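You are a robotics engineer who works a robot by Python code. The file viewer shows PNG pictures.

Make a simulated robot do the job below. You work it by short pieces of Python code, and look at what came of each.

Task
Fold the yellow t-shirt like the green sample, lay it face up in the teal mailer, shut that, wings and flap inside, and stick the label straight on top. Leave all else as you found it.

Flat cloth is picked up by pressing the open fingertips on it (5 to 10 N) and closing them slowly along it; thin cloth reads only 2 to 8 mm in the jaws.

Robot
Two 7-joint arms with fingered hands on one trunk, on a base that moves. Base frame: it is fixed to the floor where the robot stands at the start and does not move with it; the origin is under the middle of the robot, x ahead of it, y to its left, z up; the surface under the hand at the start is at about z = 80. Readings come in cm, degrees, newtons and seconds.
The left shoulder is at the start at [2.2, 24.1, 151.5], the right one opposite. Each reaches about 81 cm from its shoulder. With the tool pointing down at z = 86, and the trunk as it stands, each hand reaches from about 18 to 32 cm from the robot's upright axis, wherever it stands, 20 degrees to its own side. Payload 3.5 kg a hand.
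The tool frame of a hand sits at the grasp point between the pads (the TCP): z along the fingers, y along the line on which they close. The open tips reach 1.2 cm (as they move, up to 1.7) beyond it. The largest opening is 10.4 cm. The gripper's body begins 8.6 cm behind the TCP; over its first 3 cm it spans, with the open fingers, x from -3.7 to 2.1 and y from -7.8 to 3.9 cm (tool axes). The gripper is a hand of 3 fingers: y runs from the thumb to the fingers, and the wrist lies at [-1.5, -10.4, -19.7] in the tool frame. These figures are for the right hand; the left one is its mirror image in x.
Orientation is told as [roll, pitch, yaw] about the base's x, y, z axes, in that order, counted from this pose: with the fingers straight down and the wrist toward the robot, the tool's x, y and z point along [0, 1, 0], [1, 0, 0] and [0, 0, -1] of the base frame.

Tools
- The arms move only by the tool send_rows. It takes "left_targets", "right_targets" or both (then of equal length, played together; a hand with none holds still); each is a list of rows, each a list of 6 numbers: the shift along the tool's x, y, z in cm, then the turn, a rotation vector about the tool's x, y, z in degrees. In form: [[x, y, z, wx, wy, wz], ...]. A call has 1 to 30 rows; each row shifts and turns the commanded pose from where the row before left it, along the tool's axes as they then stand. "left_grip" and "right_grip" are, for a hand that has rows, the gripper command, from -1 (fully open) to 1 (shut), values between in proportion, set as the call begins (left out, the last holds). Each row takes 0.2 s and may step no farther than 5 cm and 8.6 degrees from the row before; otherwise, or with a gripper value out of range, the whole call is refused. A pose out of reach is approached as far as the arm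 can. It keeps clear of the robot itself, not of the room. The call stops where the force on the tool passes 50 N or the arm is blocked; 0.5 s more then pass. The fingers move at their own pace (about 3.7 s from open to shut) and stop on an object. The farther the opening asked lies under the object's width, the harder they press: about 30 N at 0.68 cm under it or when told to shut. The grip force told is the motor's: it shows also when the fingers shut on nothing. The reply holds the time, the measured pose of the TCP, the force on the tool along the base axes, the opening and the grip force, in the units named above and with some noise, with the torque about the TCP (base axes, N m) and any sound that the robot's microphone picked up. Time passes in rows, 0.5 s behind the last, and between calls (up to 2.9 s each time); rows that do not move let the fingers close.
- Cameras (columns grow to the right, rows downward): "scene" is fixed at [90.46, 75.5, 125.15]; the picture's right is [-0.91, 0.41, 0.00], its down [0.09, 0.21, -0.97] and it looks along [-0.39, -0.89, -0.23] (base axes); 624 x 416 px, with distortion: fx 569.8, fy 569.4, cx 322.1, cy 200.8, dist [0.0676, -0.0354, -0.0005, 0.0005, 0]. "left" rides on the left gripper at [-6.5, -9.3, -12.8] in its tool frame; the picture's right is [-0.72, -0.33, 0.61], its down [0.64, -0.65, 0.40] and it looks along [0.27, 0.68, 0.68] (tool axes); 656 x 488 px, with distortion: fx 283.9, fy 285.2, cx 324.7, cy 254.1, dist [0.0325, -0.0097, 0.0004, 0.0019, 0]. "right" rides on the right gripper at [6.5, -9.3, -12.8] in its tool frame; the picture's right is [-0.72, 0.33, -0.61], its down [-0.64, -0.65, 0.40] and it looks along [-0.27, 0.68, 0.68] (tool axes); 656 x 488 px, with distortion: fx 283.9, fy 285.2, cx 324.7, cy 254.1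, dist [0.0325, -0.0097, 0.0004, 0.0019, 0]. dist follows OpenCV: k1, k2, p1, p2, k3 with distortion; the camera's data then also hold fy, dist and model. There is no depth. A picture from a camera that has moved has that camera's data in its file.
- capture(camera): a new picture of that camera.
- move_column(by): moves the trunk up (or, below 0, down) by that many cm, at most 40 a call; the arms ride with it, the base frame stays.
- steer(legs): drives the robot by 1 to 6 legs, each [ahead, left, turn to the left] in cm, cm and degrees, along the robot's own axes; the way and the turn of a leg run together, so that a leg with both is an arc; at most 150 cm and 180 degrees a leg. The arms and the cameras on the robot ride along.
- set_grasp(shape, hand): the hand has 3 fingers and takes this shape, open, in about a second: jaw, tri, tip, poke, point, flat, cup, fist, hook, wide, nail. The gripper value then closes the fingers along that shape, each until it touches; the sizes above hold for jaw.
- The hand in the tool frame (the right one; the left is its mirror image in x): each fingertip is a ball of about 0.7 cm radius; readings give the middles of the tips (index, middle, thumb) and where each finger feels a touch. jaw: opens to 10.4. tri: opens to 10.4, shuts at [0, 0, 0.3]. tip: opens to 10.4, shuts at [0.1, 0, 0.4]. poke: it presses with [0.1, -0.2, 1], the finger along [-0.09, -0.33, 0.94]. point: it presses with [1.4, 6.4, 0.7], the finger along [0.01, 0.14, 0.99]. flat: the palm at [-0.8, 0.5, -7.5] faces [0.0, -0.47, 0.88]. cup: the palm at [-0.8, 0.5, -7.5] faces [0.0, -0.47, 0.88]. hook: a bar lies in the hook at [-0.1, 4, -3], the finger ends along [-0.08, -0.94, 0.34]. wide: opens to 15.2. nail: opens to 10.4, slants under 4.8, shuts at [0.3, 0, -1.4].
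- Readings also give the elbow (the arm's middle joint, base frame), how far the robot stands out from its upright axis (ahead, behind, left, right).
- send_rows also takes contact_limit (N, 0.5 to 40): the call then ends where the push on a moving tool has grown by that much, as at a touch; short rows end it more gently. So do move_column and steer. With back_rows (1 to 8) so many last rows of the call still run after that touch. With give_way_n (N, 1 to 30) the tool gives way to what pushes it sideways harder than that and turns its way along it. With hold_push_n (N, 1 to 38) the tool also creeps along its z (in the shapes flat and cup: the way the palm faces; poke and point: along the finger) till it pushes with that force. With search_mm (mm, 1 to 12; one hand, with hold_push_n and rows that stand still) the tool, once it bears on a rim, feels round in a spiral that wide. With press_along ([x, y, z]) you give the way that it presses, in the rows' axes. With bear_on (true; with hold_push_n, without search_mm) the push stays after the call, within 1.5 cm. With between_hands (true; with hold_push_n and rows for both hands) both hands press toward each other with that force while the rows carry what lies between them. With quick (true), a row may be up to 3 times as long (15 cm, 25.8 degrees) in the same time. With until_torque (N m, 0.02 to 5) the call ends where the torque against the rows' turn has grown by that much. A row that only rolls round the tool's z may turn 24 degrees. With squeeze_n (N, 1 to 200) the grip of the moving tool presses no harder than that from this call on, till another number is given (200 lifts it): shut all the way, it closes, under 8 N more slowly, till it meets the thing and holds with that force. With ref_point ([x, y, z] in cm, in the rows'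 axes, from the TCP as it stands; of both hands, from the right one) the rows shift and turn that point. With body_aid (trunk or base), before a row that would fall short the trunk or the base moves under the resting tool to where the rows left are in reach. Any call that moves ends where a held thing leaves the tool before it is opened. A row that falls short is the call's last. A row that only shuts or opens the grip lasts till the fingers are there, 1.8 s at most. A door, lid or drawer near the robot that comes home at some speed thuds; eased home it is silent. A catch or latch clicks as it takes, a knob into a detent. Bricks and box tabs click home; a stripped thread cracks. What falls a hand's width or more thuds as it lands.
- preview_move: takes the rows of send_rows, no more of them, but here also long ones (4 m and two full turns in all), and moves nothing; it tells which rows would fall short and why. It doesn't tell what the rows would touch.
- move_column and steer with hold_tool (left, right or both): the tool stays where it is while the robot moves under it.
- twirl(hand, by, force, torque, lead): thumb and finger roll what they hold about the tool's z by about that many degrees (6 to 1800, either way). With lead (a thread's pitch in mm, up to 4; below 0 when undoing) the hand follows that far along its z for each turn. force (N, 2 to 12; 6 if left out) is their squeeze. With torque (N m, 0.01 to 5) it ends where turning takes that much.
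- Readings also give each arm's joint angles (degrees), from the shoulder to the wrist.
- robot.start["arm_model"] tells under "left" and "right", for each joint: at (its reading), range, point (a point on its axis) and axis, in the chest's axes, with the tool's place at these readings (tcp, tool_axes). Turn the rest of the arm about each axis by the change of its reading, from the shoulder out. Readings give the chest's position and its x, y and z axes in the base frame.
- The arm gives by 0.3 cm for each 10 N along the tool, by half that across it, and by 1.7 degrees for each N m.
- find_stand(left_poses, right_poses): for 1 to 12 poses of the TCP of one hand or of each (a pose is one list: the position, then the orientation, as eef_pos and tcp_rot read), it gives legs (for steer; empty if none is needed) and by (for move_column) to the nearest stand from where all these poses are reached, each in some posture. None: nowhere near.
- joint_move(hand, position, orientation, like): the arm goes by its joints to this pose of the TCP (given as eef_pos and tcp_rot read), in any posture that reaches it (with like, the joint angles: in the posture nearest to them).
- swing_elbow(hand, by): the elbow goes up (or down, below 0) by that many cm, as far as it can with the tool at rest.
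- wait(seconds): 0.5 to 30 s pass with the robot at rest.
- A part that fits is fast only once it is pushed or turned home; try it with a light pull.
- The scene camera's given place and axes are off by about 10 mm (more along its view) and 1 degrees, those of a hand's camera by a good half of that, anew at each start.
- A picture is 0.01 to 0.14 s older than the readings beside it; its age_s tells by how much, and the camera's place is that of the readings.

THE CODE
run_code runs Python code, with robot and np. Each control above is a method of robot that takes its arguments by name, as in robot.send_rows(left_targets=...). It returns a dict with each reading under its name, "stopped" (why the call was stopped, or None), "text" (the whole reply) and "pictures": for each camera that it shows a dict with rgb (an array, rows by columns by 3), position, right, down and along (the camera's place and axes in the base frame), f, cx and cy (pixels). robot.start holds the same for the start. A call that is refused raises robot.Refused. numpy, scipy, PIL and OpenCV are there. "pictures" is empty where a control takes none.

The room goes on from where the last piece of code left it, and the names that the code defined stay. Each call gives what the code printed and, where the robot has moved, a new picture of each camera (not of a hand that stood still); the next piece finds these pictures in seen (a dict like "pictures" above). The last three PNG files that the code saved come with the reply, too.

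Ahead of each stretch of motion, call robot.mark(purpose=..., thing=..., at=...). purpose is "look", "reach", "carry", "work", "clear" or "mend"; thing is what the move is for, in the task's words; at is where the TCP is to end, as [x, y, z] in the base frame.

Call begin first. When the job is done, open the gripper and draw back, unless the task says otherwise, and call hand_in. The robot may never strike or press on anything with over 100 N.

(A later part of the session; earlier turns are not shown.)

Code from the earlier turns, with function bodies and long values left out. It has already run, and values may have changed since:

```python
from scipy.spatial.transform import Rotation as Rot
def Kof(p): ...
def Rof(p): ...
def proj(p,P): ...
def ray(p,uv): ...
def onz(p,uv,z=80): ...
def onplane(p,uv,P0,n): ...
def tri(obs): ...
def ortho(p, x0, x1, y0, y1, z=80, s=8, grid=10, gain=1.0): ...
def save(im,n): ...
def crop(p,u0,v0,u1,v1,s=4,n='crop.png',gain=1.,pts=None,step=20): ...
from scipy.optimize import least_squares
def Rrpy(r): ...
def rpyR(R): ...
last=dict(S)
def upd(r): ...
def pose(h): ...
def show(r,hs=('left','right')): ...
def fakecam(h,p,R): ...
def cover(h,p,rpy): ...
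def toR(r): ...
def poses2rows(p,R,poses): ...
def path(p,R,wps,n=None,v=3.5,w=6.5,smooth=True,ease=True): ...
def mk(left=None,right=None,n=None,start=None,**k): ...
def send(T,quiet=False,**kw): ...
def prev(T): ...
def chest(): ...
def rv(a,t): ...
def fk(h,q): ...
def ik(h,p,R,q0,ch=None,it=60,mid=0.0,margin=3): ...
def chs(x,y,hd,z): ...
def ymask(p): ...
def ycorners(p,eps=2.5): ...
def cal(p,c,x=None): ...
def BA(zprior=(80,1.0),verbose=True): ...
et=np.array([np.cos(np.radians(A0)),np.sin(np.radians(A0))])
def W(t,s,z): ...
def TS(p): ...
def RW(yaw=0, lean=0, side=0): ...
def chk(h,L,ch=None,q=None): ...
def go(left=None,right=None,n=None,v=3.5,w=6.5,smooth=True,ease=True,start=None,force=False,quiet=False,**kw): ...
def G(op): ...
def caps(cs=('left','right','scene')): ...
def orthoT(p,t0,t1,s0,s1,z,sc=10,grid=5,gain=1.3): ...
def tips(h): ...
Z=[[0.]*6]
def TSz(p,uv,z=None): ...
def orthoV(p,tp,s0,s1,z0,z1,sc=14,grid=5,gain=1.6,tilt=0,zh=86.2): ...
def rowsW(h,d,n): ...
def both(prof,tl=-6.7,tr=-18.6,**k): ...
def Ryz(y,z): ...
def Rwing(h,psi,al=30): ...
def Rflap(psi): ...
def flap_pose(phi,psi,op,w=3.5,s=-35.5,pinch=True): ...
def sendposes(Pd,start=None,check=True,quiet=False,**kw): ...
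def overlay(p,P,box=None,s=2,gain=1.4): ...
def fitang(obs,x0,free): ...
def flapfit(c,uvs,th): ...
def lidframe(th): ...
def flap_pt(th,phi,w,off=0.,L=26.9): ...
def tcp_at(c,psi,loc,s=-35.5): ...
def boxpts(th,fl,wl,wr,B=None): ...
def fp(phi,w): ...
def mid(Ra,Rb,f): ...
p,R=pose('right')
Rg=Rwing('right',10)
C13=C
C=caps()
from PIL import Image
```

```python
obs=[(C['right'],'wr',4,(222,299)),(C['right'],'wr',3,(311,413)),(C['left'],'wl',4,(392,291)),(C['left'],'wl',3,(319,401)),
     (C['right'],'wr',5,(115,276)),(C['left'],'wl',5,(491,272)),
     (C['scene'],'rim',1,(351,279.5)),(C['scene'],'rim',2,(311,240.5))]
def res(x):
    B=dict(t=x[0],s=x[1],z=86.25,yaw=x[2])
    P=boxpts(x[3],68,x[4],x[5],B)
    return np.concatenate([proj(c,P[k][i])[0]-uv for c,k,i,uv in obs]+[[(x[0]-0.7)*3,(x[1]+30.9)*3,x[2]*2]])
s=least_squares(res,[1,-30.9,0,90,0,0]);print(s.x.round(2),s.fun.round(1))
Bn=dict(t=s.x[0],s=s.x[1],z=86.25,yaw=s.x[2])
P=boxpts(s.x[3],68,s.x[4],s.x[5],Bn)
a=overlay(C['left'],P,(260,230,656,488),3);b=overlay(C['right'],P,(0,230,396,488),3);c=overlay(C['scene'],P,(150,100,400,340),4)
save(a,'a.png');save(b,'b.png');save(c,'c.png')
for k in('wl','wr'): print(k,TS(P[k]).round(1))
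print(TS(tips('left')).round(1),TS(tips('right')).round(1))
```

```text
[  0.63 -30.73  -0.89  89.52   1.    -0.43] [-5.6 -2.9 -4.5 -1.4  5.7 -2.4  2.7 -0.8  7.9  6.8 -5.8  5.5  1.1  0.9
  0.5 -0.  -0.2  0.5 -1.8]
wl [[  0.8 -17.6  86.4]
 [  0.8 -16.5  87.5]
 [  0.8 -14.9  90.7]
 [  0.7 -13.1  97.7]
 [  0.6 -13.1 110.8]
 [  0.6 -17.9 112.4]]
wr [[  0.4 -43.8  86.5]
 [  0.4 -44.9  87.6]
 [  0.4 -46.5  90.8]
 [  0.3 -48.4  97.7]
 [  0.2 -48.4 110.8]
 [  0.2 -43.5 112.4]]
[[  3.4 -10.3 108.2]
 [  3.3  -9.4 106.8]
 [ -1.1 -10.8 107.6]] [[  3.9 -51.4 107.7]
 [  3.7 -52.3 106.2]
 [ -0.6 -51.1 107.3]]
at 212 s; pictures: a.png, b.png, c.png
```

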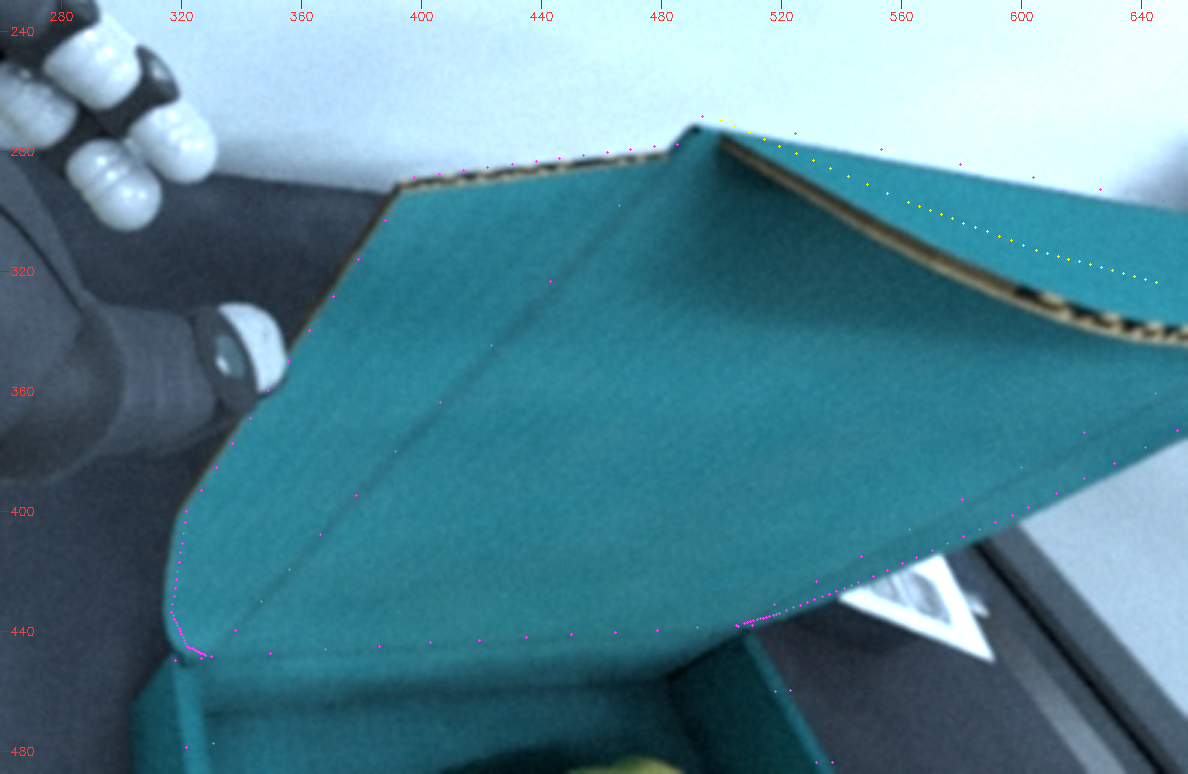

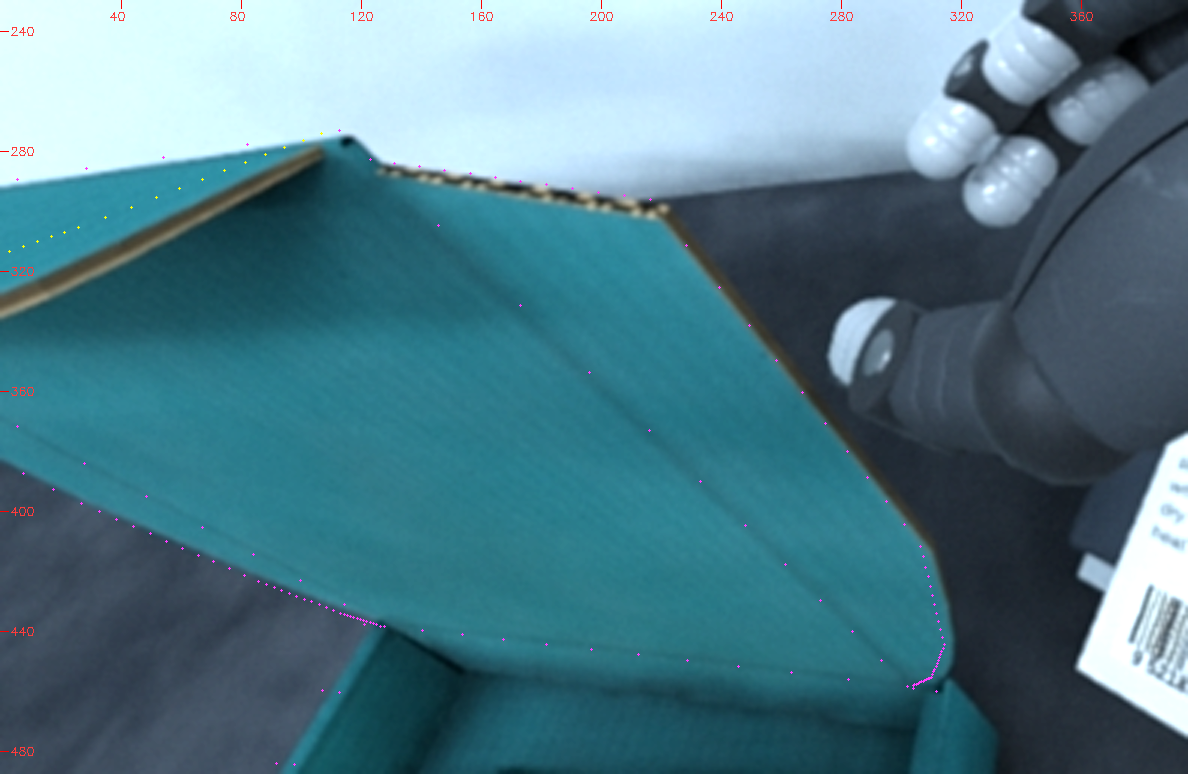

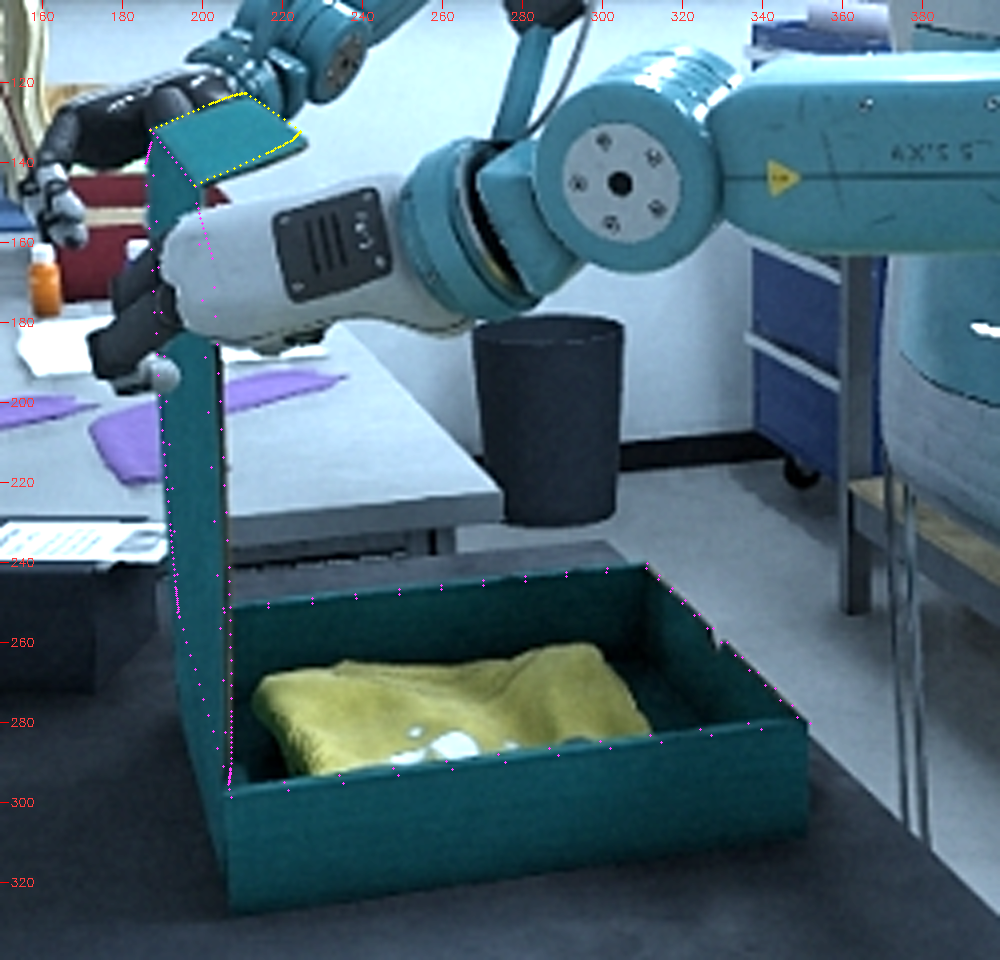

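```python
BX=dict(t=0.63,s=-30.75,z=86.25,yaw=-0.8)
HW=12.88
def wingf(h,th,phi,B=None):
    B=B or BX;sg=1 if h=='left' else -1;T=np.radians(th);g=np.radians(phi)
    a=np.array([-np.cos(T),0,np.sin(T)]);n=np.array([-np.sin(T),0,-np.cos(T)]);e=np.array([0,sg,0.])
    Rz=Rot.from_euler('z',B['yaw'],degrees=True).as_matrix()
    return np.array([B['t'],B['s'],B['z']])+Rz@e*HW,Rz@a,Rz@(e*np.cos(g)+n*np.sin(g)),Rz@(e*np.sin(g)-n*np.cos(g))
def wing_pt(h,th,phi,a,w,off=0.):
    o,A,D,N=wingf(h,th,phi);return W(*(o+A*a+D*w+N*off))
def chain(h,L,back=0,up=0,q=None,elb=None):
    c,Cx=chest();ch=(c-np.r_[et*back,-up],Cx);q=np.array(q if q is not None else last[h+'_joint angles'],float)
    for nm,(p,R) in L:
        q,e,pts=ik(h,p,R,q,ch,mid=.3)
        print('  ',nm.ljust(8),TS(p).round(1),q.round(0),round(e,2),'elb',TS(pts[3]).round(0),'wr',TS(pts[5]).round(0))
for back in(0,10):
  for h in('left','right'):
    L=[('pinch',(wing_pt(h,89.5,0,21,3.9),Rwing(h,5))),('50',(wing_pt(h,89.5,50,21,3.9),Rwing(h,48))),('103',(wing_pt(h,89.5,103,21,3.9),Rwing(h,68))),
       ('th70',(wing_pt(h,70,97,21,5.5,1.2),Rwing(h,15,32))),('th50',(wing_pt(h,50,97,21,5.2,1.2),Rwing(h,3,35))),('th17',(wing_pt(h,17,97,23,4.0,1.2),Rwing(h,0,35)))]
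    if h=='right': L+=[('flap',(W(-24.5,-38,91),RW(40,0)@Rot.from_euler('x',0,degrees=True).as_matrix()))]
    print(back,h);chain(h,L,back)
print(RW(40).round(2),RW(0,-35).round(2))
```

```text
0 left
   pinch    [  0.7 -14.  107.2] [ 46.  54. -41. 104.  79. -35.  56.] 0.0 elb [-35.  17. 112.] wr [-11.   3. 116.]
   50       [ -2.3 -15.3 107.2] [ 18.  13. -18. 132.  -6. -77.  93.] 0.0 elb [-40.  -1.  97.] wr [-23. -11. 116.]
   103      [ -3.2 -18.7 107.2] [ 17.  -6. -30. 126. -44. -86. 101.] 0.0 elb [-41. -11.  96.] wr [-24. -22. 116.]
   th70     [-11.6 -17.2 104.1] [  5.  40. -12. 138.  37. -54.  78.] 0.0 elb [-47.  12. 102.] wr [-26.  -3. 113.]
   th50     [-16.7 -17.1  98.9] [ -3.  55. -16. 135.  47. -36.  68.] 0.0 elb [-49.  17. 107.] wr [-28.  -1. 109.]
   th17     [-22.4 -16.8  89. ] [-13.  58. -28. 126.  41. -14.  61.] 0.0 elb [-52.  18. 108.] wr [-33.   0.  99.]
0 right
   pinch    [  0.2 -47.5 107.2] [ 110.   59. -128.  105.   71.    3.   91.] 0.0 elb [-32. -79. 128.] wr [-12. -64. 116.]
   50       [ -2.8 -46.1 107.2] [ 18.  15. -19. 133.  -6. -78.  95.] 0.0 elb [-40. -62.  97.] wr [-23. -50. 116.]
   103      [ -3.5 -42.7 107.2] [ 17.  -6. -30. 127. -44. -86. 101.] 0.0 elb [-41. -50.  96.] wr [-24. -40. 116.]
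   th70     [-12.  -44.  104.1] [  5.  40. -12. 138.  36. -55.  79.] 0.0 elb [-47. -74. 102.] wr [-27. -58. 113.]
   th50     [-17.1 -43.9  98.9] [ -3.  54. -17. 136.  46. -37.  68.] 0.0 elb [-50. -79. 106.] wr [-28. -60. 109.]
   th17     [-22.8 -44.   89. ] [-13.  56. -28. 126.  39. -15.  62.] 0.0 elb [-53. -79. 107.] wr [-33. -61.  99.]
   flap     [-24.5 -38.   91. ] [ 32.  40. -65. 141.  20. -80.  40.] 0.27 elb [-37. -72. 104.] wr [-31. -46. 111.]
10 left
   pinch    [  0.7 -14.  107.2] [ 54.  33. -32.  73.  82. -48.  34.] 0.0 elb [-38.   8. 110.] wr [-11.   3. 116.]
   50       [ -2.3 -15.3 107.2] [ 33.  13. -19. 109.  -2. -68.  94.] 0.0 elb [-43.  -1. 100.] wr [-23. -11. 116.]
   103      [ -3.2 -18.7 107.2] [ 33.  -3. -26. 105. -35. -80. 108.] 0.0 elb [-43. -10. 100.] wr [-24. -22. 116.]
   th70     [-11.6 -17.2 104.1] [ 26.  38. -22. 117.  43. -50.  74.] 0.0 elb [-48.  11. 103.] wr [-26.  -3. 113.]
   th50     [-16.7 -17.1  98.9] [ 22.  49. -29. 116.  59. -38.  58.] 0.0 elb [-51.  15. 106.] wr [-28.  -1. 109.]
   th17     [-22.4 -16.8  89. ] [ 14.  53. -41. 110.  63. -18.  47.] 0.0 elb [-54.  16. 106.] wr [-33.   0.  99.]
10 right
   pinch    [  0.2 -47.5 107.2] [ 107.   40. -131.   75.   34.   17.  139.] 0.0 elb [-35. -73. 128.] wr [-12. -64. 116.]
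   50       [ -2.8 -46.1 107.2] [ 33.  16. -22. 110.  -1. -69.  98.] 0.0 elb [-43. -62. 101.] wr [-23. -50. 116.]
   103      [ -3.5 -42.7 107.2] [ 33.  -4. -26. 105. -35. -81. 108.] 0.0 elb [-43. -52. 100.] wr [-24. -40. 116.]
   th70     [-12.  -44.  104.1] [ 26.  38. -22. 117.  42. -51.  74.] 0.0 elb [-49. -72. 103.] wr [-27. -58. 113.]
   th50     [-17.1 -43.9  98.9] [ 22.  48. -30. 116.  58. -38.  60.] 0.0 elb [-51. -76. 106.] wr [-28. -60. 109.]
   th17     [-22.8 -44.   89. ] [ 13.  52. -40. 111.  60. -19.  49.] 0.0 elb [-55. -78. 106.] wr [-33. -61.  99.]
   flap     [-24.5 -38.   91. ] [ 47.  39. -66. 123.  34. -70.  35.] 0.0 elb [-42. -72. 107.] wr [-32. -46. 111.]
[[-0.56  0.83  0.  ]
 [ 0.83  0.56  0.  ]
 [ 0.    0.   -1.  ]] [[ 0.11  0.81  0.57]
 [ 0.99 -0.09 -0.06]
 [ 0.    0.57 -0.82]]
at 212 s; pictures: none, as the robot has not moved
```

```python
robot.mark(purpose='reach',thing='wings of the teal mailer',at=[float(x) for x in wing_pt('right',89.5,0,21,3.9)])
r=upd(robot.swing_elbow(hand='right',by=-12));show(r,['right'])
if abs(r['right_joint angles'][4])<130:
    r=upd(robot.steer(legs=[[-10,0,0]],hold_tool='both'));show(r)
    print(r['robot x, y, heading'],TS(pose('left')[0]).round(1),TS(pose('right')[0]).round(1))
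```

```text
t 212.5 stopped None
  right [67.79, -54.11, 107.27] [59.8, 0.1, -16.4] F [-5.1, 4.9, -1.0] op 3.11 gf 0.2 q [110.9, 62.1, -128.3, 102.4, 51.8, 2.0, 110.6] elb [29.7, -78.8, 127.7]
  > right hand out of reach, approached as far as the arm can: row 1
t 215.0 stopped None
  left [71.84, -12.57, 107.87] [-60.3, -0.1, 3.7] F [-0.5, -0.7, -7.0] op 3.04 gf 0.1 q [66.5, 46.9, -58.9, 74.6, 100.5, -31.5, 36.4] elb [34.4, 15.3, 115.7]
  right [67.77, -54.06, 107.34] [59.8, 0.1, -16.3] F [-5.4, 5.0, -1.1] op 3.11 gf 0.1 q [112.4, 39.0, -142.9, 72.4, 52.1, 20.7, 128.3] elb [28.8, -70.6, 130.1]
[4.03, -26.19, -6.5] [  1.2 -10.  107.9] [  1.6 -51.7 107.3]
at 215 s; pictures: scene
```

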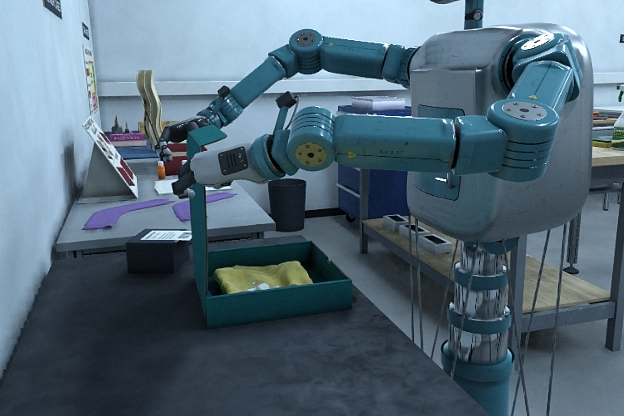

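```python
h='right'
L=[(wing_pt(h,89.5,0,21,3.9),Rwing(h,5)),(wing_pt(h,89.5,25,21,3.9),Rwing(h,28)),(wing_pt(h,89.5,50,21,3.9),Rwing(h,48)),(wing_pt(h,89.5,75,21,3.9),Rwing(h,60)),(wing_pt(h,89.5,103,21,3.9),Rwing(h,68))]
T=mk(right=L,n=20)
r=robot.preview_move(**T);print(r['text']);print({k:v for k,v in r.items() if k not in('text','pictures')})
L2=L+[(wing_pt(h,70,97,21,5.5,1.2),Rwing(h,15,32)),(wing_pt(h,50,97,21,5.2,1.2),Rwing(h,3,35)),(wing_pt(h,17,97,23,4.0,1.2),Rwing(h,0,35))]
r=robot.preview_move(**mk(right=L2,n=30));print(r['text'])
# null-space sweep at the present pose
p,R=pose('right');q=np.array(last['right_joint angles'],float)
c,Cx=chest()
for k in range(40):
    pp,RR,pts,ax=fk('right',q);J=np.vstack([np.cross(ax,pp-pts).T,20*ax.T]);n=np.linalg.svd(J)[2][-1]
    if k==0: n*=np.sign(n[2])
    else: n*=np.sign(n@n0)
    n0=n;q=q+n*8;q,e,pts=ik('right',p,R,q,margin=0)
    if k%2==0: print(q.round(0),round(e,2),TS(pts[3]).round(0))
```

```text
every row is in reach
right fingertips at the last pose, as now bent (base frame): [[64.9, -46.6, 107.5], [64.1, -46.8, 106.0], [63.3, -42.4, 107.0]]
{'stopped': None, 'every row is in reach': '', 'right fingertips at the last pose, as now bent (base frame)': [[64.9, -46.6, 107.5], [64.1, -46.8, 106.0], [63.3, -42.4, 107.0]]}
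every row is in reach
right fingertips at the last pose, as now bent (base frame): [[46.7, -43.4, 89.3], [46.6, -44.4, 87.9], [42.1, -43.4, 88.9]]
[ 111.   40. -139.   72.   46.   19.  132.] 0.0 [-36. -73. 130.]
[ 108.   43. -133.   72.   35.   17.  140.] 0.0 [-36. -74. 128.]
[ 105.   44. -128.   72.   23.   16.  148.] 0.0 [-36. -74. 127.]
[ 103.   46. -122.   72.   11.   15.  157.] 0.0 [-37. -75. 127.]
[ 100.   47. -117.   72.   -1.   15.  166.] 0.0 [-37. -75. 126.]
[  98.   47. -114.   72.   -8.   15.  172.] 0.02 [-37. -75. 125.]
[  98.   47. -114.   72.   -8.   15.  172.] 0.02 [-37. -75. 125.]
[  98.   47. -114.   72.   -8.   15.  172.] 0.02 [-37. -75. 125.]
[  98.   47. -114.   72.   -8.   15.  172.] 0.02 [-37. -75. 125.]
[  98.   47. -114.   72.   -8.   15.  172.] 0.02 [-37. -75. 125.]
[  98.   47. -114.   72.   -8.   15.  172.] 0.02 [-37. -75. 125.]
[  98.   47. -114.   72.   -8.   15.  172.] 0.02 [-37. -75. 125.]
[  98.   47. -114.   72.   -8.   15.  172.] 0.02 [-37. -75. 125.]
[  98.   47. -114.   72.   -8.   15.  172.] 0.02 [-37. -75. 125.]
[  98.   47. -114.   72.   -8.   15.  172.] 0.02 [-37. -75. 125.]
[  98.   47. -114.   72.   -8.   15.  172.] 0.02 [-37. -75. 125.]
[  98.   47. -114.   72.   -8.   15.  172.] 0.02 [-37. -75. 125.]
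[  98.   47. -114.   72.   -8.   15.  172.] 0.02 [-37. -75. 125.]
[  98.   47. -114.   72.   -8.   15.  172.] 0.02 [-37. -75. 125.]
[  98.   47. -114.   72.   -8.   15.  172.] 0.02 [-37. -75. 125.]
at 215 s; pictures: scene
```

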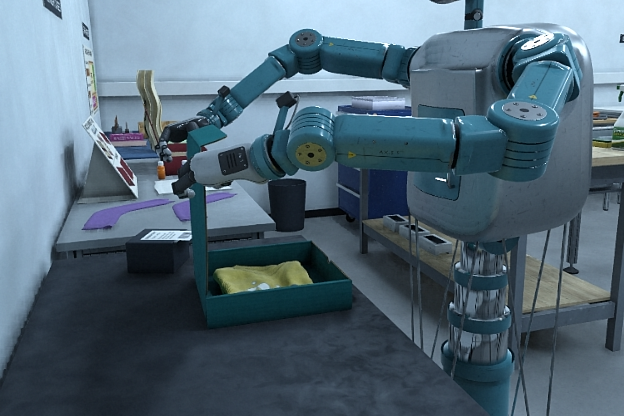

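```python
q=np.array(last['right_joint angles'],float)
for p,R in path(*pose('right'),L2,n=30):
    q,e,pts=ik('right',p,R,q,mid=0);print(TS(p).round(1),q.round(0),round(e,2),TS(pts[3]).round(0))
q0=np.array(last['right_joint angles'],float);q1,e,_=ik('right',*pose('right'),last['left_joint angles'],mid=0);print(q1.round(0),e)
c,Cx=chest()
for f in np.linspace(0,1,6):
    pp,RR,pts,ax=fk('right',q0+(q1-q0)*f);print(f,TS(c+Cx@pp).round(1))
C=caps();P=boxpts(89.5,72,0,0,BX)
save(overlay(C['left'],P,(260,230,656,488),3),'a.png');save(overlay(C['right'],P,(0,230,396,488),3),'b.png')
```

```text
[  0.9 -49.2 107.3] [ 112.   38. -141.   75.   52.   20.  127.] 0.0 [-35. -72. 130.]
[  0.2 -47.5 107.2] [ 112.   37. -141.   75.   52.   21.  127.] 0.0 [-35. -71. 130.]
[-1.000e-01 -4.740e+01  1.072e+02] [ 110.   41. -134.   81.   55.   11.  119.] 0.0 [-36. -73. 129.]
[ -0.5 -47.3 107.2] [ 101.   48. -116.   87.   57.   -2.  110.] 0.01 [-37. -75. 126.]
[ -0.8 -47.3 107.2] [ 85.  52. -93.  92.  46. -16. 111.] 0.0 [-39. -77. 121.]
[ -1.1 -47.2 107.2] [ 78.  52. -83.  97.  34. -26. 120.] 0.0 [-40. -77. 119.]
[ -1.5 -47.1 107.2] [ 73.  51. -77. 101.  26. -34. 127.] 0.01 [-40. -77. 118.]
[ -1.9 -46.9 107.2] [ 70.  50. -75. 105.  19. -43. 134.] 0.01 [-40. -76. 117.]
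[ -2.2 -46.6 107.2] [ 68.  48. -73. 108.  14. -53. 139.] 0.0 [-39. -75. 116.]
[ -2.6 -46.3 107.2] [ 67.  45. -72. 110.  10. -62. 143.] 0.0 [-39. -74. 115.]
[ -3.  -45.7 107.2] [ 67.  41. -72. 111.   6. -72. 146.] 0.0 [-38. -73. 114.]
[ -3.4 -44.9 107.2] [ 66.  37. -73. 111.   3. -82. 149.] 0.0 [-37. -71. 113.]
[ -3.5 -43.5 107.2] [ 67.  30. -73. 108.   1. -91. 152.] 0.0 [-35. -68. 113.]
[ -3.5 -42.7 107.2] [ 67.  27. -74. 107.  -0. -94. 153.] 0.0 [-34. -66. 113.]
[ -3.8 -42.8 107.1] [ 67.  32. -74. 109.   2. -87. 150.] 0.0 [-35. -68. 113.]
[ -4.4 -42.9 107. ] [ 66.  36. -74. 112.   4. -80. 148.] 0.0 [-36. -70. 113.]
[ -5.2 -43.  106.7] [ 66.  41. -74. 114.   6. -73. 146.] 0.0 [-38. -72. 114.]
[ -6.2 -43.2 106.4] [ 66.  45. -74. 116.   8. -65. 143.] 0.0 [-39. -74. 114.]
[ -7.3 -43.4 106. ] [ 66.  49. -75. 117.  11. -57. 140.] 0.0 [-40. -76. 115.]
[ -8.6 -43.5 105.6] [ 66.  53. -76. 118.  13. -49. 137.] 0.0 [-42. -77. 116.]
[ -9.9 -43.7 105. ] [ 66.  57. -77. 118.  16. -40. 133.] 0.0 [-43. -78. 116.]
[-11.3 -43.9 104.4] [ 67.  59. -80. 118.  20. -33. 128.] 0.0 [-44. -79. 117.]
[-12.8 -44.  103.5] [ 69.  62. -83. 117.  24. -26. 123.] 0.01 [-44. -80. 118.]
[-14.9 -44.  101.5] [ 69.  63. -87. 117.  25. -21. 118.] 0.0 [-45. -80. 118.]
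[-16.9 -43.9  99.2] [ 68.  64. -90. 117.  25. -15. 115.] 0.0 [-46. -81. 118.]
[-18.4 -43.9  97.1] [ 63.  65. -88. 117.  20. -14. 116.] 0.0 [-46. -81. 117.]
[-19.8 -44.   95. ] [ 56.  64. -84. 116.  14. -13. 117.] 0.0 [-47. -81. 115.]
[-20.9 -44.   93. ] [ 49.  64. -81. 115.  10. -11. 118.] 0.0 [-48. -81. 114.]
[-21.9 -44.   91. ] [ 43.  63. -77. 114.   5. -10. 119.] 0.0 [-49. -80. 113.]
[-22.8 -44.   89. ] [ 38.  62. -74. 111.   2.  -8. 119.] 0.0 [-50. -80. 111.]
[ 67.  46. -59.  72. 101. -32.  35.] 0.0006245318748892875
0.0 [  1.6 -51.8 107.3]
0.2 [  4.  -49.3 107.5]
0.4 [  5.2 -48.6 107.3]
0.6000000000000001 [  5.1 -48.9 106.8]
0.8 [  3.8 -50.  106.6]
1.0 [  1.6 -51.7 107.3]
at 215 s; pictures: a.png, b.png
```

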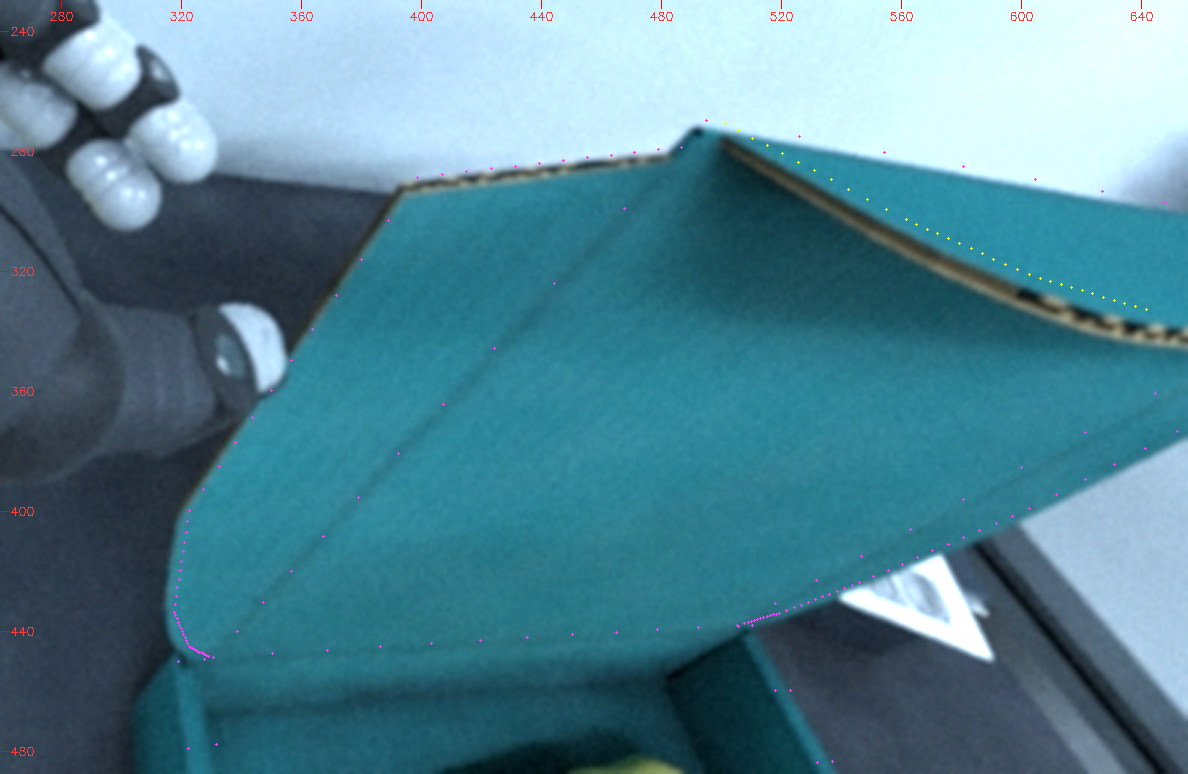

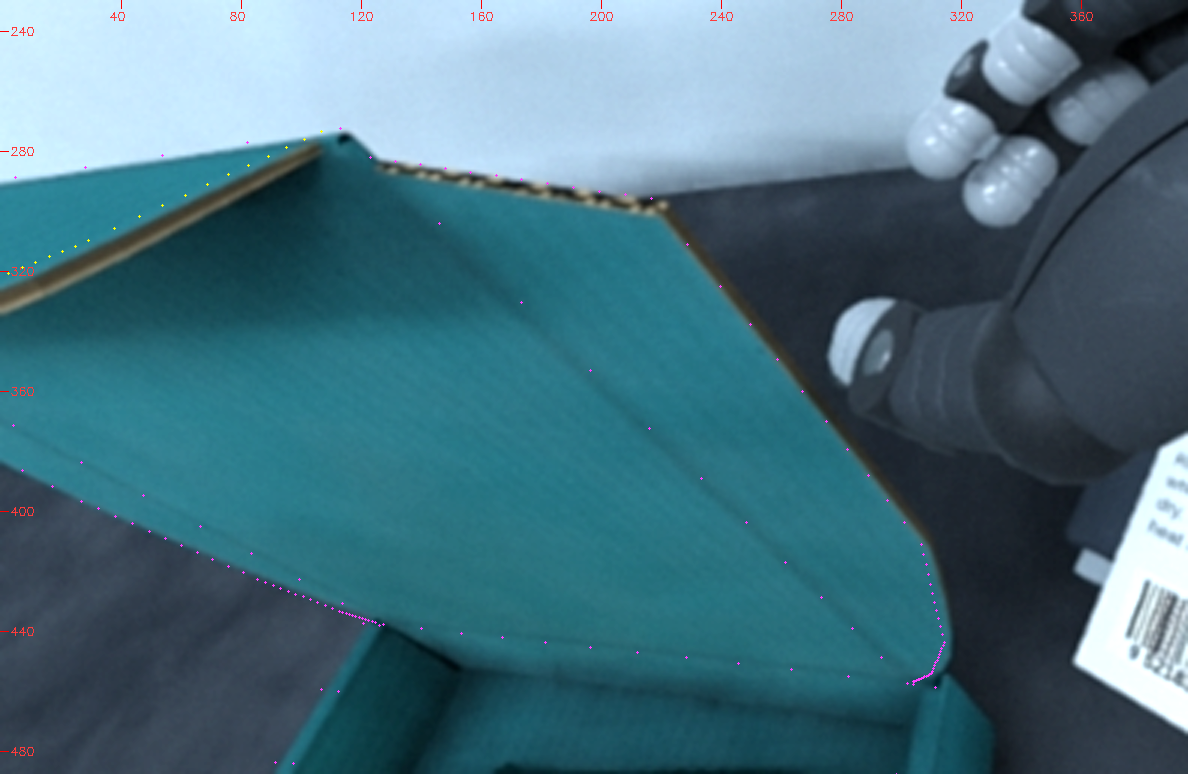

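```python
AP=21;WP=3.85
robot.mark(purpose='reach',thing='wings of the teal mailer',at=[float(x) for x in wing_pt('right',89.5,0,AP,WP)])
r=go(left=[(wing_pt('left',89.5,0,AP,WP),Rwing('left',8))],right=[(wing_pt('right',89.5,0,AP,WP),Rwing('right',8))],n=5,quiet=True)
r=send({'left_targets':Z*7,'right_targets':Z*7},left_grip=1,right_grip=1,squeeze_n=20)
print(TS(tips('left')).round(1),TS(tips('right')).round(1),r['left_touch'],r['right_touch'])
```

```text
t 220.3 stopped None
  left [70.99, -16.57, 107.25] [-60.1, 0.3, 2.0] F [-0.4, -2.1, -6.4] op 0.0 gf 19.7 q [67.3, 44.1, -61.8, 76.8, 94.9, -29.6, 42.8] elb [35.3, 14.1, 115.5]
  right [66.91, -49.73, 107.2] [59.7, 0.1, -14.2] F [-4.0, 5.9, -0.6] op 0.0 gf 20.0 q [108.7, 40.7, -132.8, 78.0, 45.2, 13.0, 129.1] elb [28.6, -71.1, 129.0]
  > left_mean force: [0.01, -1.03, -5.79]
  > left_touch: [[-0.82, 0.01, 0.25], [1.1, 0.08, 0.37], [-0.08, -0.28, 0.28]]
  > right_mean force: [-4.79, 4.8, -1.04]
  > right_touch: [[0.62, -0.17, 0.3], [-1.08, -0.07, 0.28], [0.0, -0.49, 0.38]]
  > left joints allow a turn about the tool's z of: [60.0, -90.0]
  > right joints allow a turn about the tool's z of: [10.0, -60.0]
[[  1.3 -14.8 107.8]
 [  1.3 -13.9 106.2]
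 [  0.  -14.6 107.2]] [[  0.6 -46.8 107.6]
 [  0.6 -47.8 106. ]
 [ -0.7 -47.1 107.1]] [[-0.82, 0.01, 0.25], [1.1, 0.08, 0.37], [-0.08, -0.28, 0.28]] [[0.62, -0.17, 0.3], [-1.08, -0.07, 0.28], [0.0, -0.49, 0.38]]
at 220 s; pictures: scene, right, left
```

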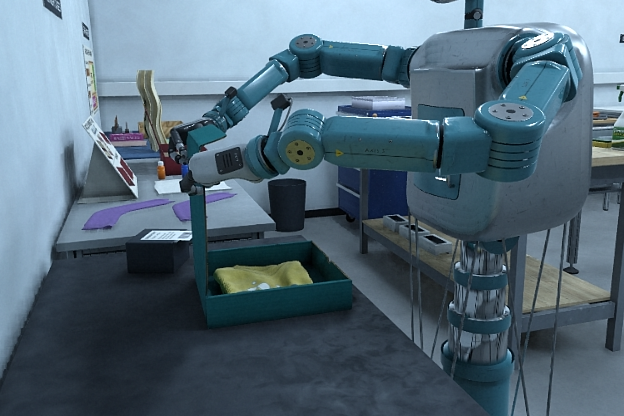

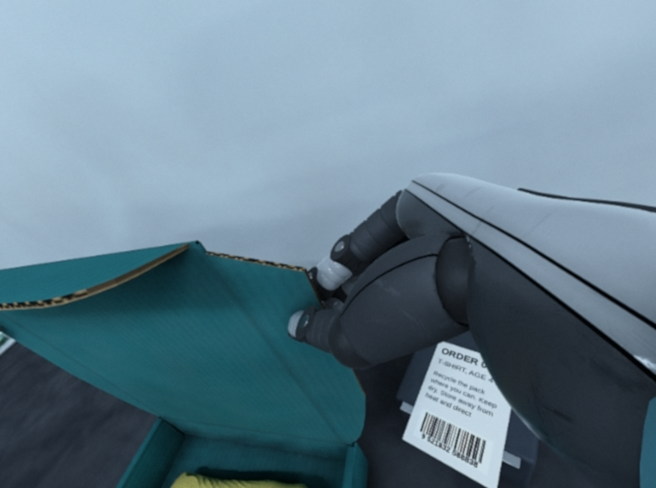

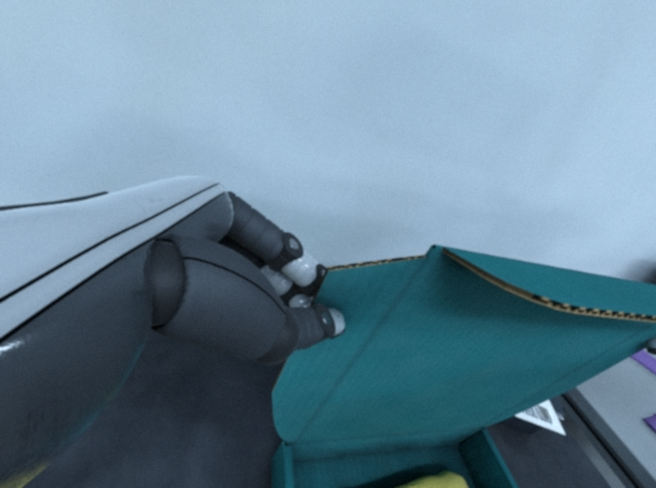

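```python
LP=np.array([0,-0.1,0.35])
def pinchpose(h,th,phi,psi,w=3.55,a=AP,al=30):
    R=Rwing(h,psi,al);return wing_pt(h,th,phi,a,w)-R@LP,R
seq=[(4,14),(10,20),(17,26),(24,32),(31,38),(38,43),(45,48),(52,52),(57,55)]
robot.mark(purpose='work',thing='wings of the teal mailer',at=[float(x) for x in pinchpose('right',89.5,57,55)[0]])
r=sendposes({h:[pinchpose(h,89.5,f,p) for f,p in seq] for h in('left','right')})
print(TS(tips('left')).round(1),TS(tips('right')).round(1),r['left_torque'],r['right_torque'])
```

```text
t 222.6 stopped None
  left [67.61, -17.07, 107.48] [-60.4, -0.3, 48.8] F [1.1, 8.2, -6.9] op 0.0 gf 20.0 q [51.7, 34.3, -52.6, 110.3, -0.4, -75.9, 133.1] elb [33.7, 10.1, 108.3]
  right [63.81, -48.51, 107.49] [60.3, 0.0, -62.1] F [-5.3, -4.3, -1.9] op 0.0 gf 19.7 q [72.4, 41.6, -79.5, 111.0, 6.8, -76.3, 153.4] elb [27.4, -70.8, 116.1]
  > left_touch: [[-0.56, 0.14, 0.24], [1.14, 0.47, 0.29], [-0.1, -0.11, 0.35]]
  > right_touch: [[0.63, -0.15, 0.28], [-1.14, 0.03, 0.38], [0.1, -0.39, 0.28]]
  > left joints allow a turn about the tool's z of: [80.0, -100.0]
  > right joints allow a turn about the tool's z of: [100.0, -110.0]
[[ -1.7 -14.9 107.9]
 [ -2.1 -14.1 106.5]
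 [ -2.8 -15.5 107.3]] [[ -2.2 -46.4 107.8]
 [ -2.7 -47.1 106.4]
 [ -3.3 -45.9 107.4]] [-0.08, -0.81, 0.22] [-0.31, -0.41, -0.47]
at 223 s; pictures: scene, right, left
```

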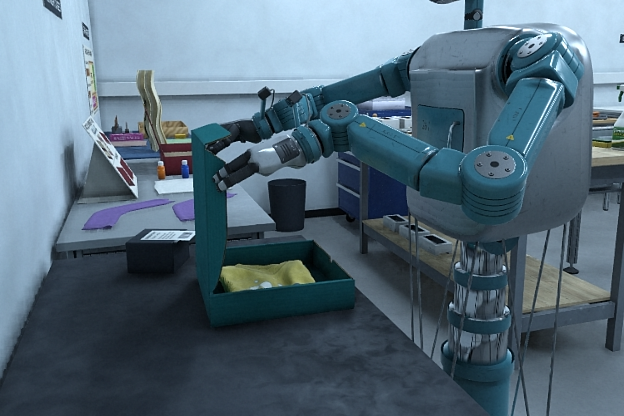

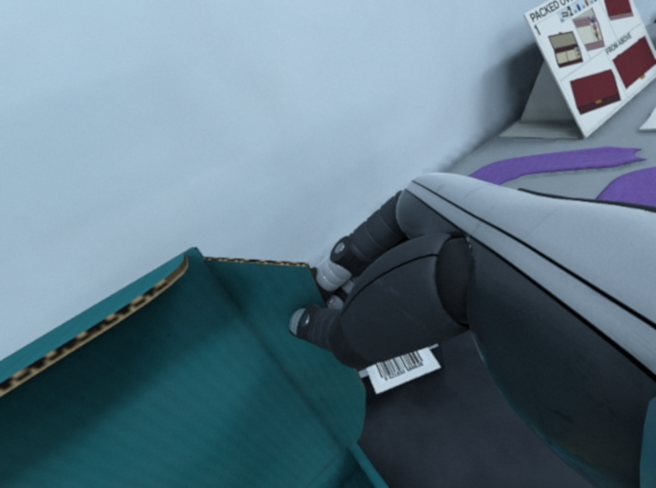

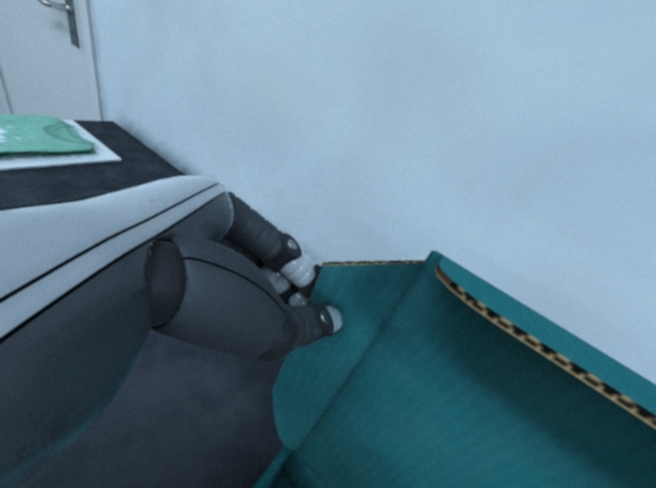

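```python
def lidcoords(p,uv,th=89.5):
    o,A,D,N=wingf('left',th,0);o=W(*o);Ab=W(*A)-W(0,0,0);Db=W(*D)-W(0,0,0);Nb=np.cross(Ab,Db)
    d=ray(p,uv)[0];X=p['position']+d*((o-p['position'])@Nb)/(d@Nb)
    return round(float((X-o)@Ab),2),round(float((X-o)@Db+HW),2)
for cam,uvs in(('left',[(392,291),(319,401),(483,280),(491,272),(315,432)]),('right',[(222,299),(311,413),(126,285),(115,276),(317,445)])):
    print(cam,[lidcoords(C13[cam],uv) for uv in uvs])
C=caps()
crop(C['left'],250,230,460,470,4,'a.png',1.6);crop(C['right'],170,230,400,470,4,'b.png',1.6);crop(C['scene'],170,110,380,340,4,'c.png',1.6);
```

```text
left [(24.27, 17.86), (11.23, 17.81), (26.02, 12.86), (26.66, 12.82), (4.84, 16.11)]
right [(24.32, -17.83), (11.31, -17.94), (26.02, -12.8), (26.69, -12.7), (4.42, -16.02)]
at 223 s; pictures: a.png, b.png, c.png
```

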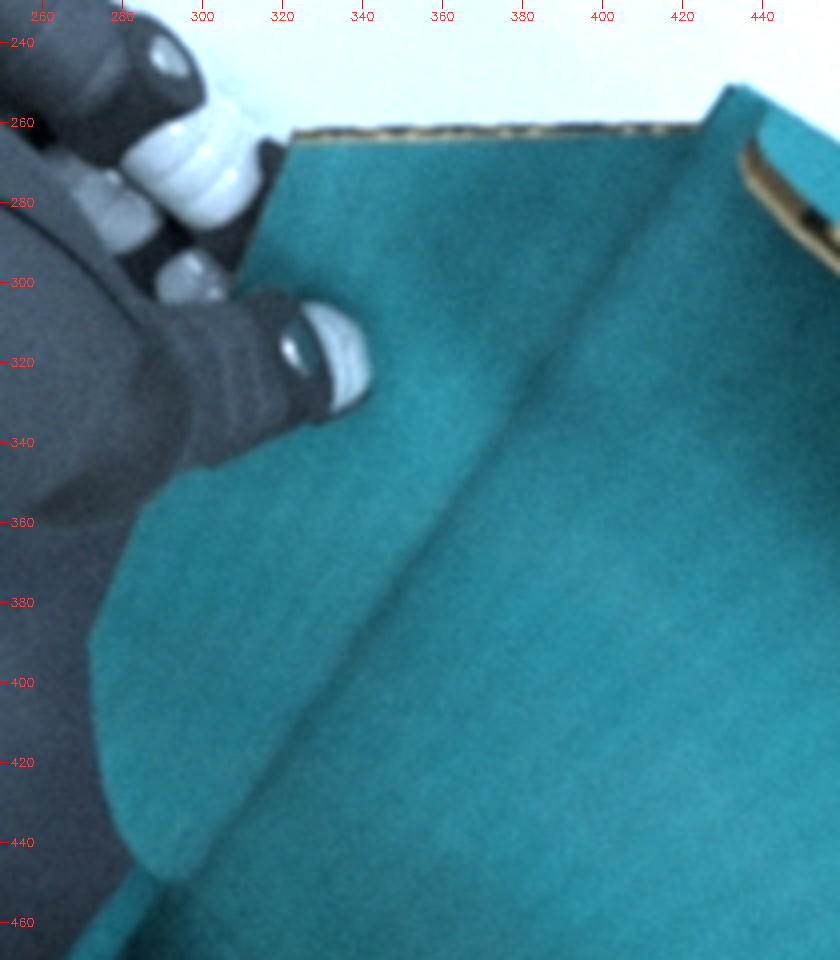

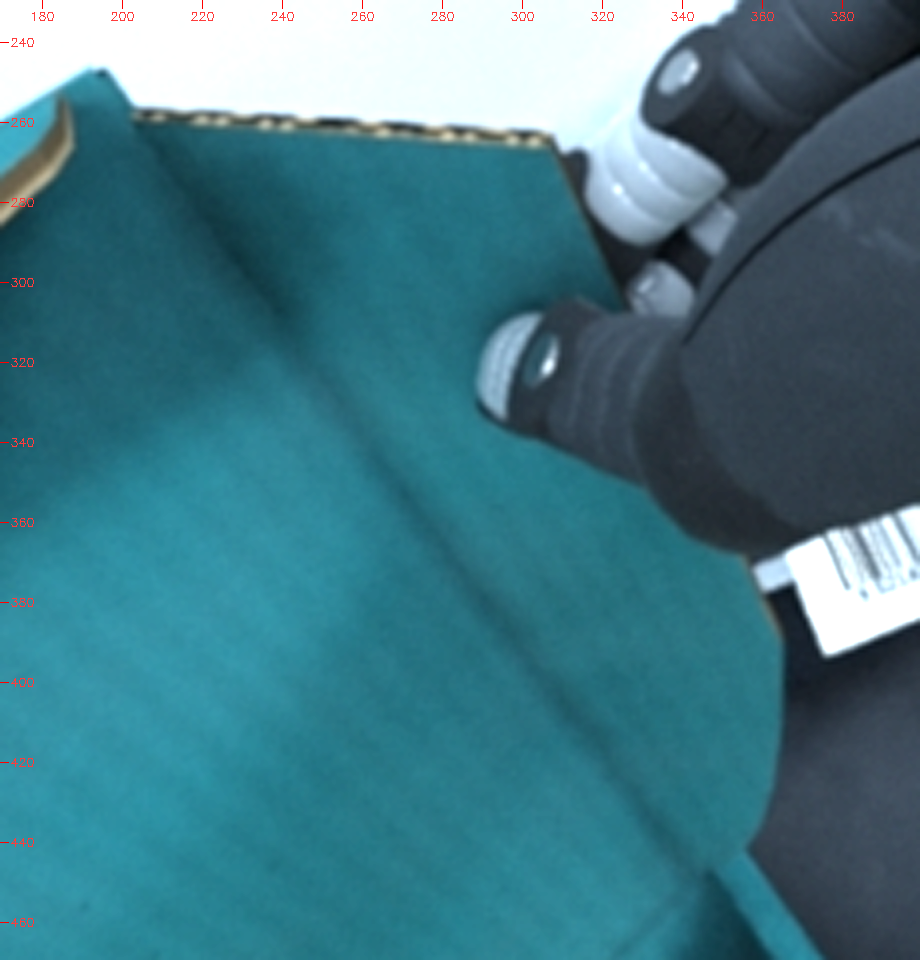

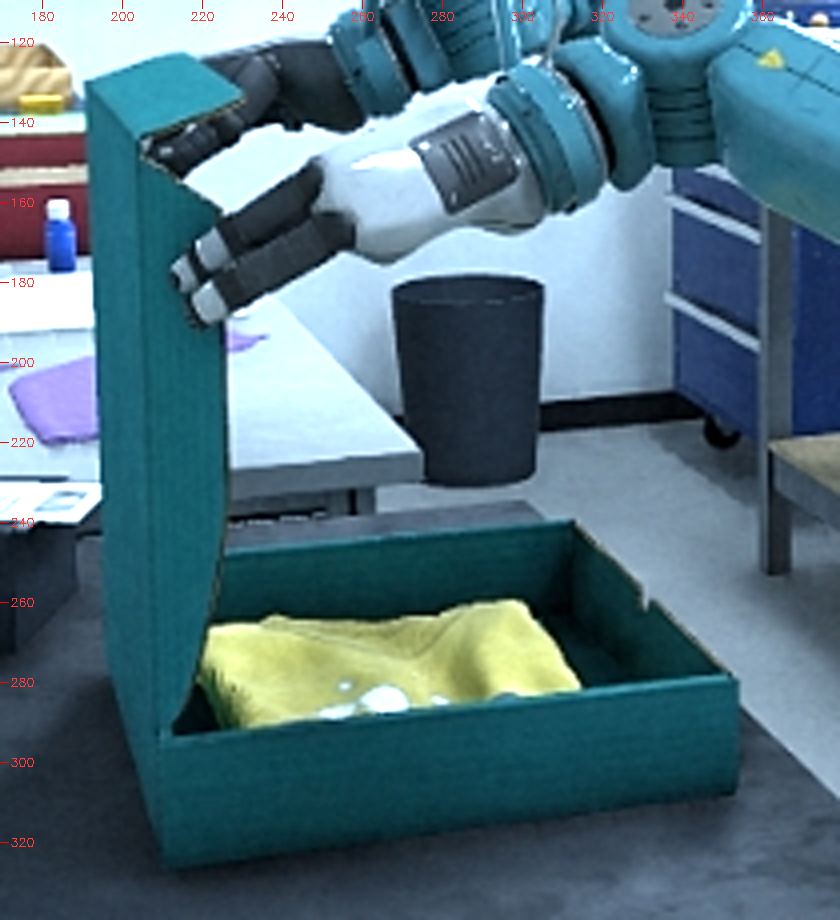

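```python
HW=12.82
def boxpts(th,fl,wl,wr,B=None):
    B=B or BX;T=np.radians(th);a=np.array([-np.cos(T),0,np.sin(T)]);n=np.array([-np.sin(T),0,-np.cos(T)]);e=np.array([0,1.,0]);H=np.array([0,0,0.])
    L=26.7;hw=HW;P={}
    f=np.radians(fl);df=a*np.cos(f)+n*np.sin(f)
    P['lid']=[H+e*hw,H+e*hw+a*L,H-e*hw+a*L,H-e*hw,H+e*hw]
    P['flap']=[H+a*L+e*y+df*w for y,w in[(12.35,0),(12.35,3.3),(11.8,4.6),(10.4,5.2),(-10.4,5.2),(-11.8,4.6),(-12.35,3.3),(-12.35,0)]]
    for nm,sg,ang in(('wl',1,wl),('wr',-1,wr)):
        g=np.radians(ang);dw=sg*e*np.cos(g)+n*np.sin(g)
        P[nm]=[H+sg*e*hw+a*x+dw*w for x,w in[(.2,.3),(1.3,1.4),(4.6,3.2),(11.3,5.05),(24.3,5.03),(26.02,0)]]
    P['rim']=[np.array(x) for x in[(0,14.05,-.1),(-27.25,14.05,-.1),(-27.25,-13.95,-.1),(0,-13.95,-.1)]]
    P['rimin']=[np.array(x) for x in[(0,13.1,-.1),(-26.95,13.1,-.1),(-26.95,-13.05,-.1),(0,-13.05,-.1)]]
    Rz=Rot.from_euler('z',B['yaw'],degrees=True).as_matrix();o=np.array([B['t'],B['s'],B['z']])
    return {k:np.array([W(*(o+Rz@x)) for x in v]) for k,v in P.items()}
def fitbox(obs,ang0,wp=1.):
    x0=np.r_[BX['t'],BX['s'],BX['yaw'],ang0]
    def res(x):
        P=boxpts(*x[3:],dict(t=x[0],s=x[1],z=86.25,yaw=x[2]))
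        return np.concatenate([(proj(c,P[k][i])[0]-uv)*(2 if c['rgb'].shape[0]==416 else 1) for c,k,i,uv in obs]+[(x-x0)*np.array([wp,wp,wp*.7,.05,.02,.02,.02])])
    s=least_squares(res,x0);x=s.x
    print('t,s,yaw',x[:3].round(2),'th,fl,wl,wr',x[3:].round(1),'res',s.fun[:-7].round(1))
    return dict(t=float(x[0]),s=float(x[1]),z=86.25,yaw=float(x[2])),x[3:]
obs=[(C['left'],'wl',4,(322,264)),(C['left'],'wl',3,(272,390)),(C['left'],'wl',5,(425,261)),(C['left'],'lid',1,(433,251.5)),
     (C['right'],'wr',4,(308,265)),(C['right'],'wr',3,(365,389)),(C['right'],'wr',5,(203,258.5)),(C['right'],'lid',2,(195,247.5)),
     (C['scene'],'rim',1,(354,278.5)),(C['scene'],'rim',2,(313,239.5)),(C['scene'],'rim',0,(210,294)),(C['scene'],'lid',1,(203,143.5)),(C['scene'],'lid',2,(191,129.5)),(C['scene'],'wl',4,(225,163)),(C['scene'],'wl',3,(226.5,234))]
B1,an=fitbox(obs,[89,72,55,55])
```

```text
t,s,yaw [  0.09 -30.75  -0.39] th,fl,wl,wr [89.4 72.  36.  36.6] res [ 3.3  2.3 -0.1 -0.6  3.2  3.9  2.4  3.4 -2.  -0.2 -0.5  0.  -0.7  3.9
 -0.4  4.7  1.2  1.6 -0.6  0.8  2.2  8.3 -0.7  7.4 -3.3  6.3 -1.4  1.7
  2.5 10.5]
at 223 s; pictures: none, as the robot has not moved
```

```python
for h in('left','right'):
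    print(h,TS(pinchpose(h,89.5,57,55)[0]).round(2),TS(pose(h)[0]).round(2),last[h+'_fingertips'])
P=boxpts(*an,B1)
save(overlay(C['scene'],P,(170,110,380,340),4),'c.png')
```

```text
left [ -2.52 -15.7  107.4 ] [ -2.54 -14.94 107.48] [[-0.68, 0.47, 0.39], [0.96, 0.92, 0.36], [0.04, -0.62, 0.19]]
right [ -2.93 -45.71 107.4 ] [ -2.92 -46.61 107.49] [[0.64, 0.28, 0.49], [-1.02, 0.52, 0.46], [0.02, -0.78, 0.13]]
at 223 s; pictures: c.png
```

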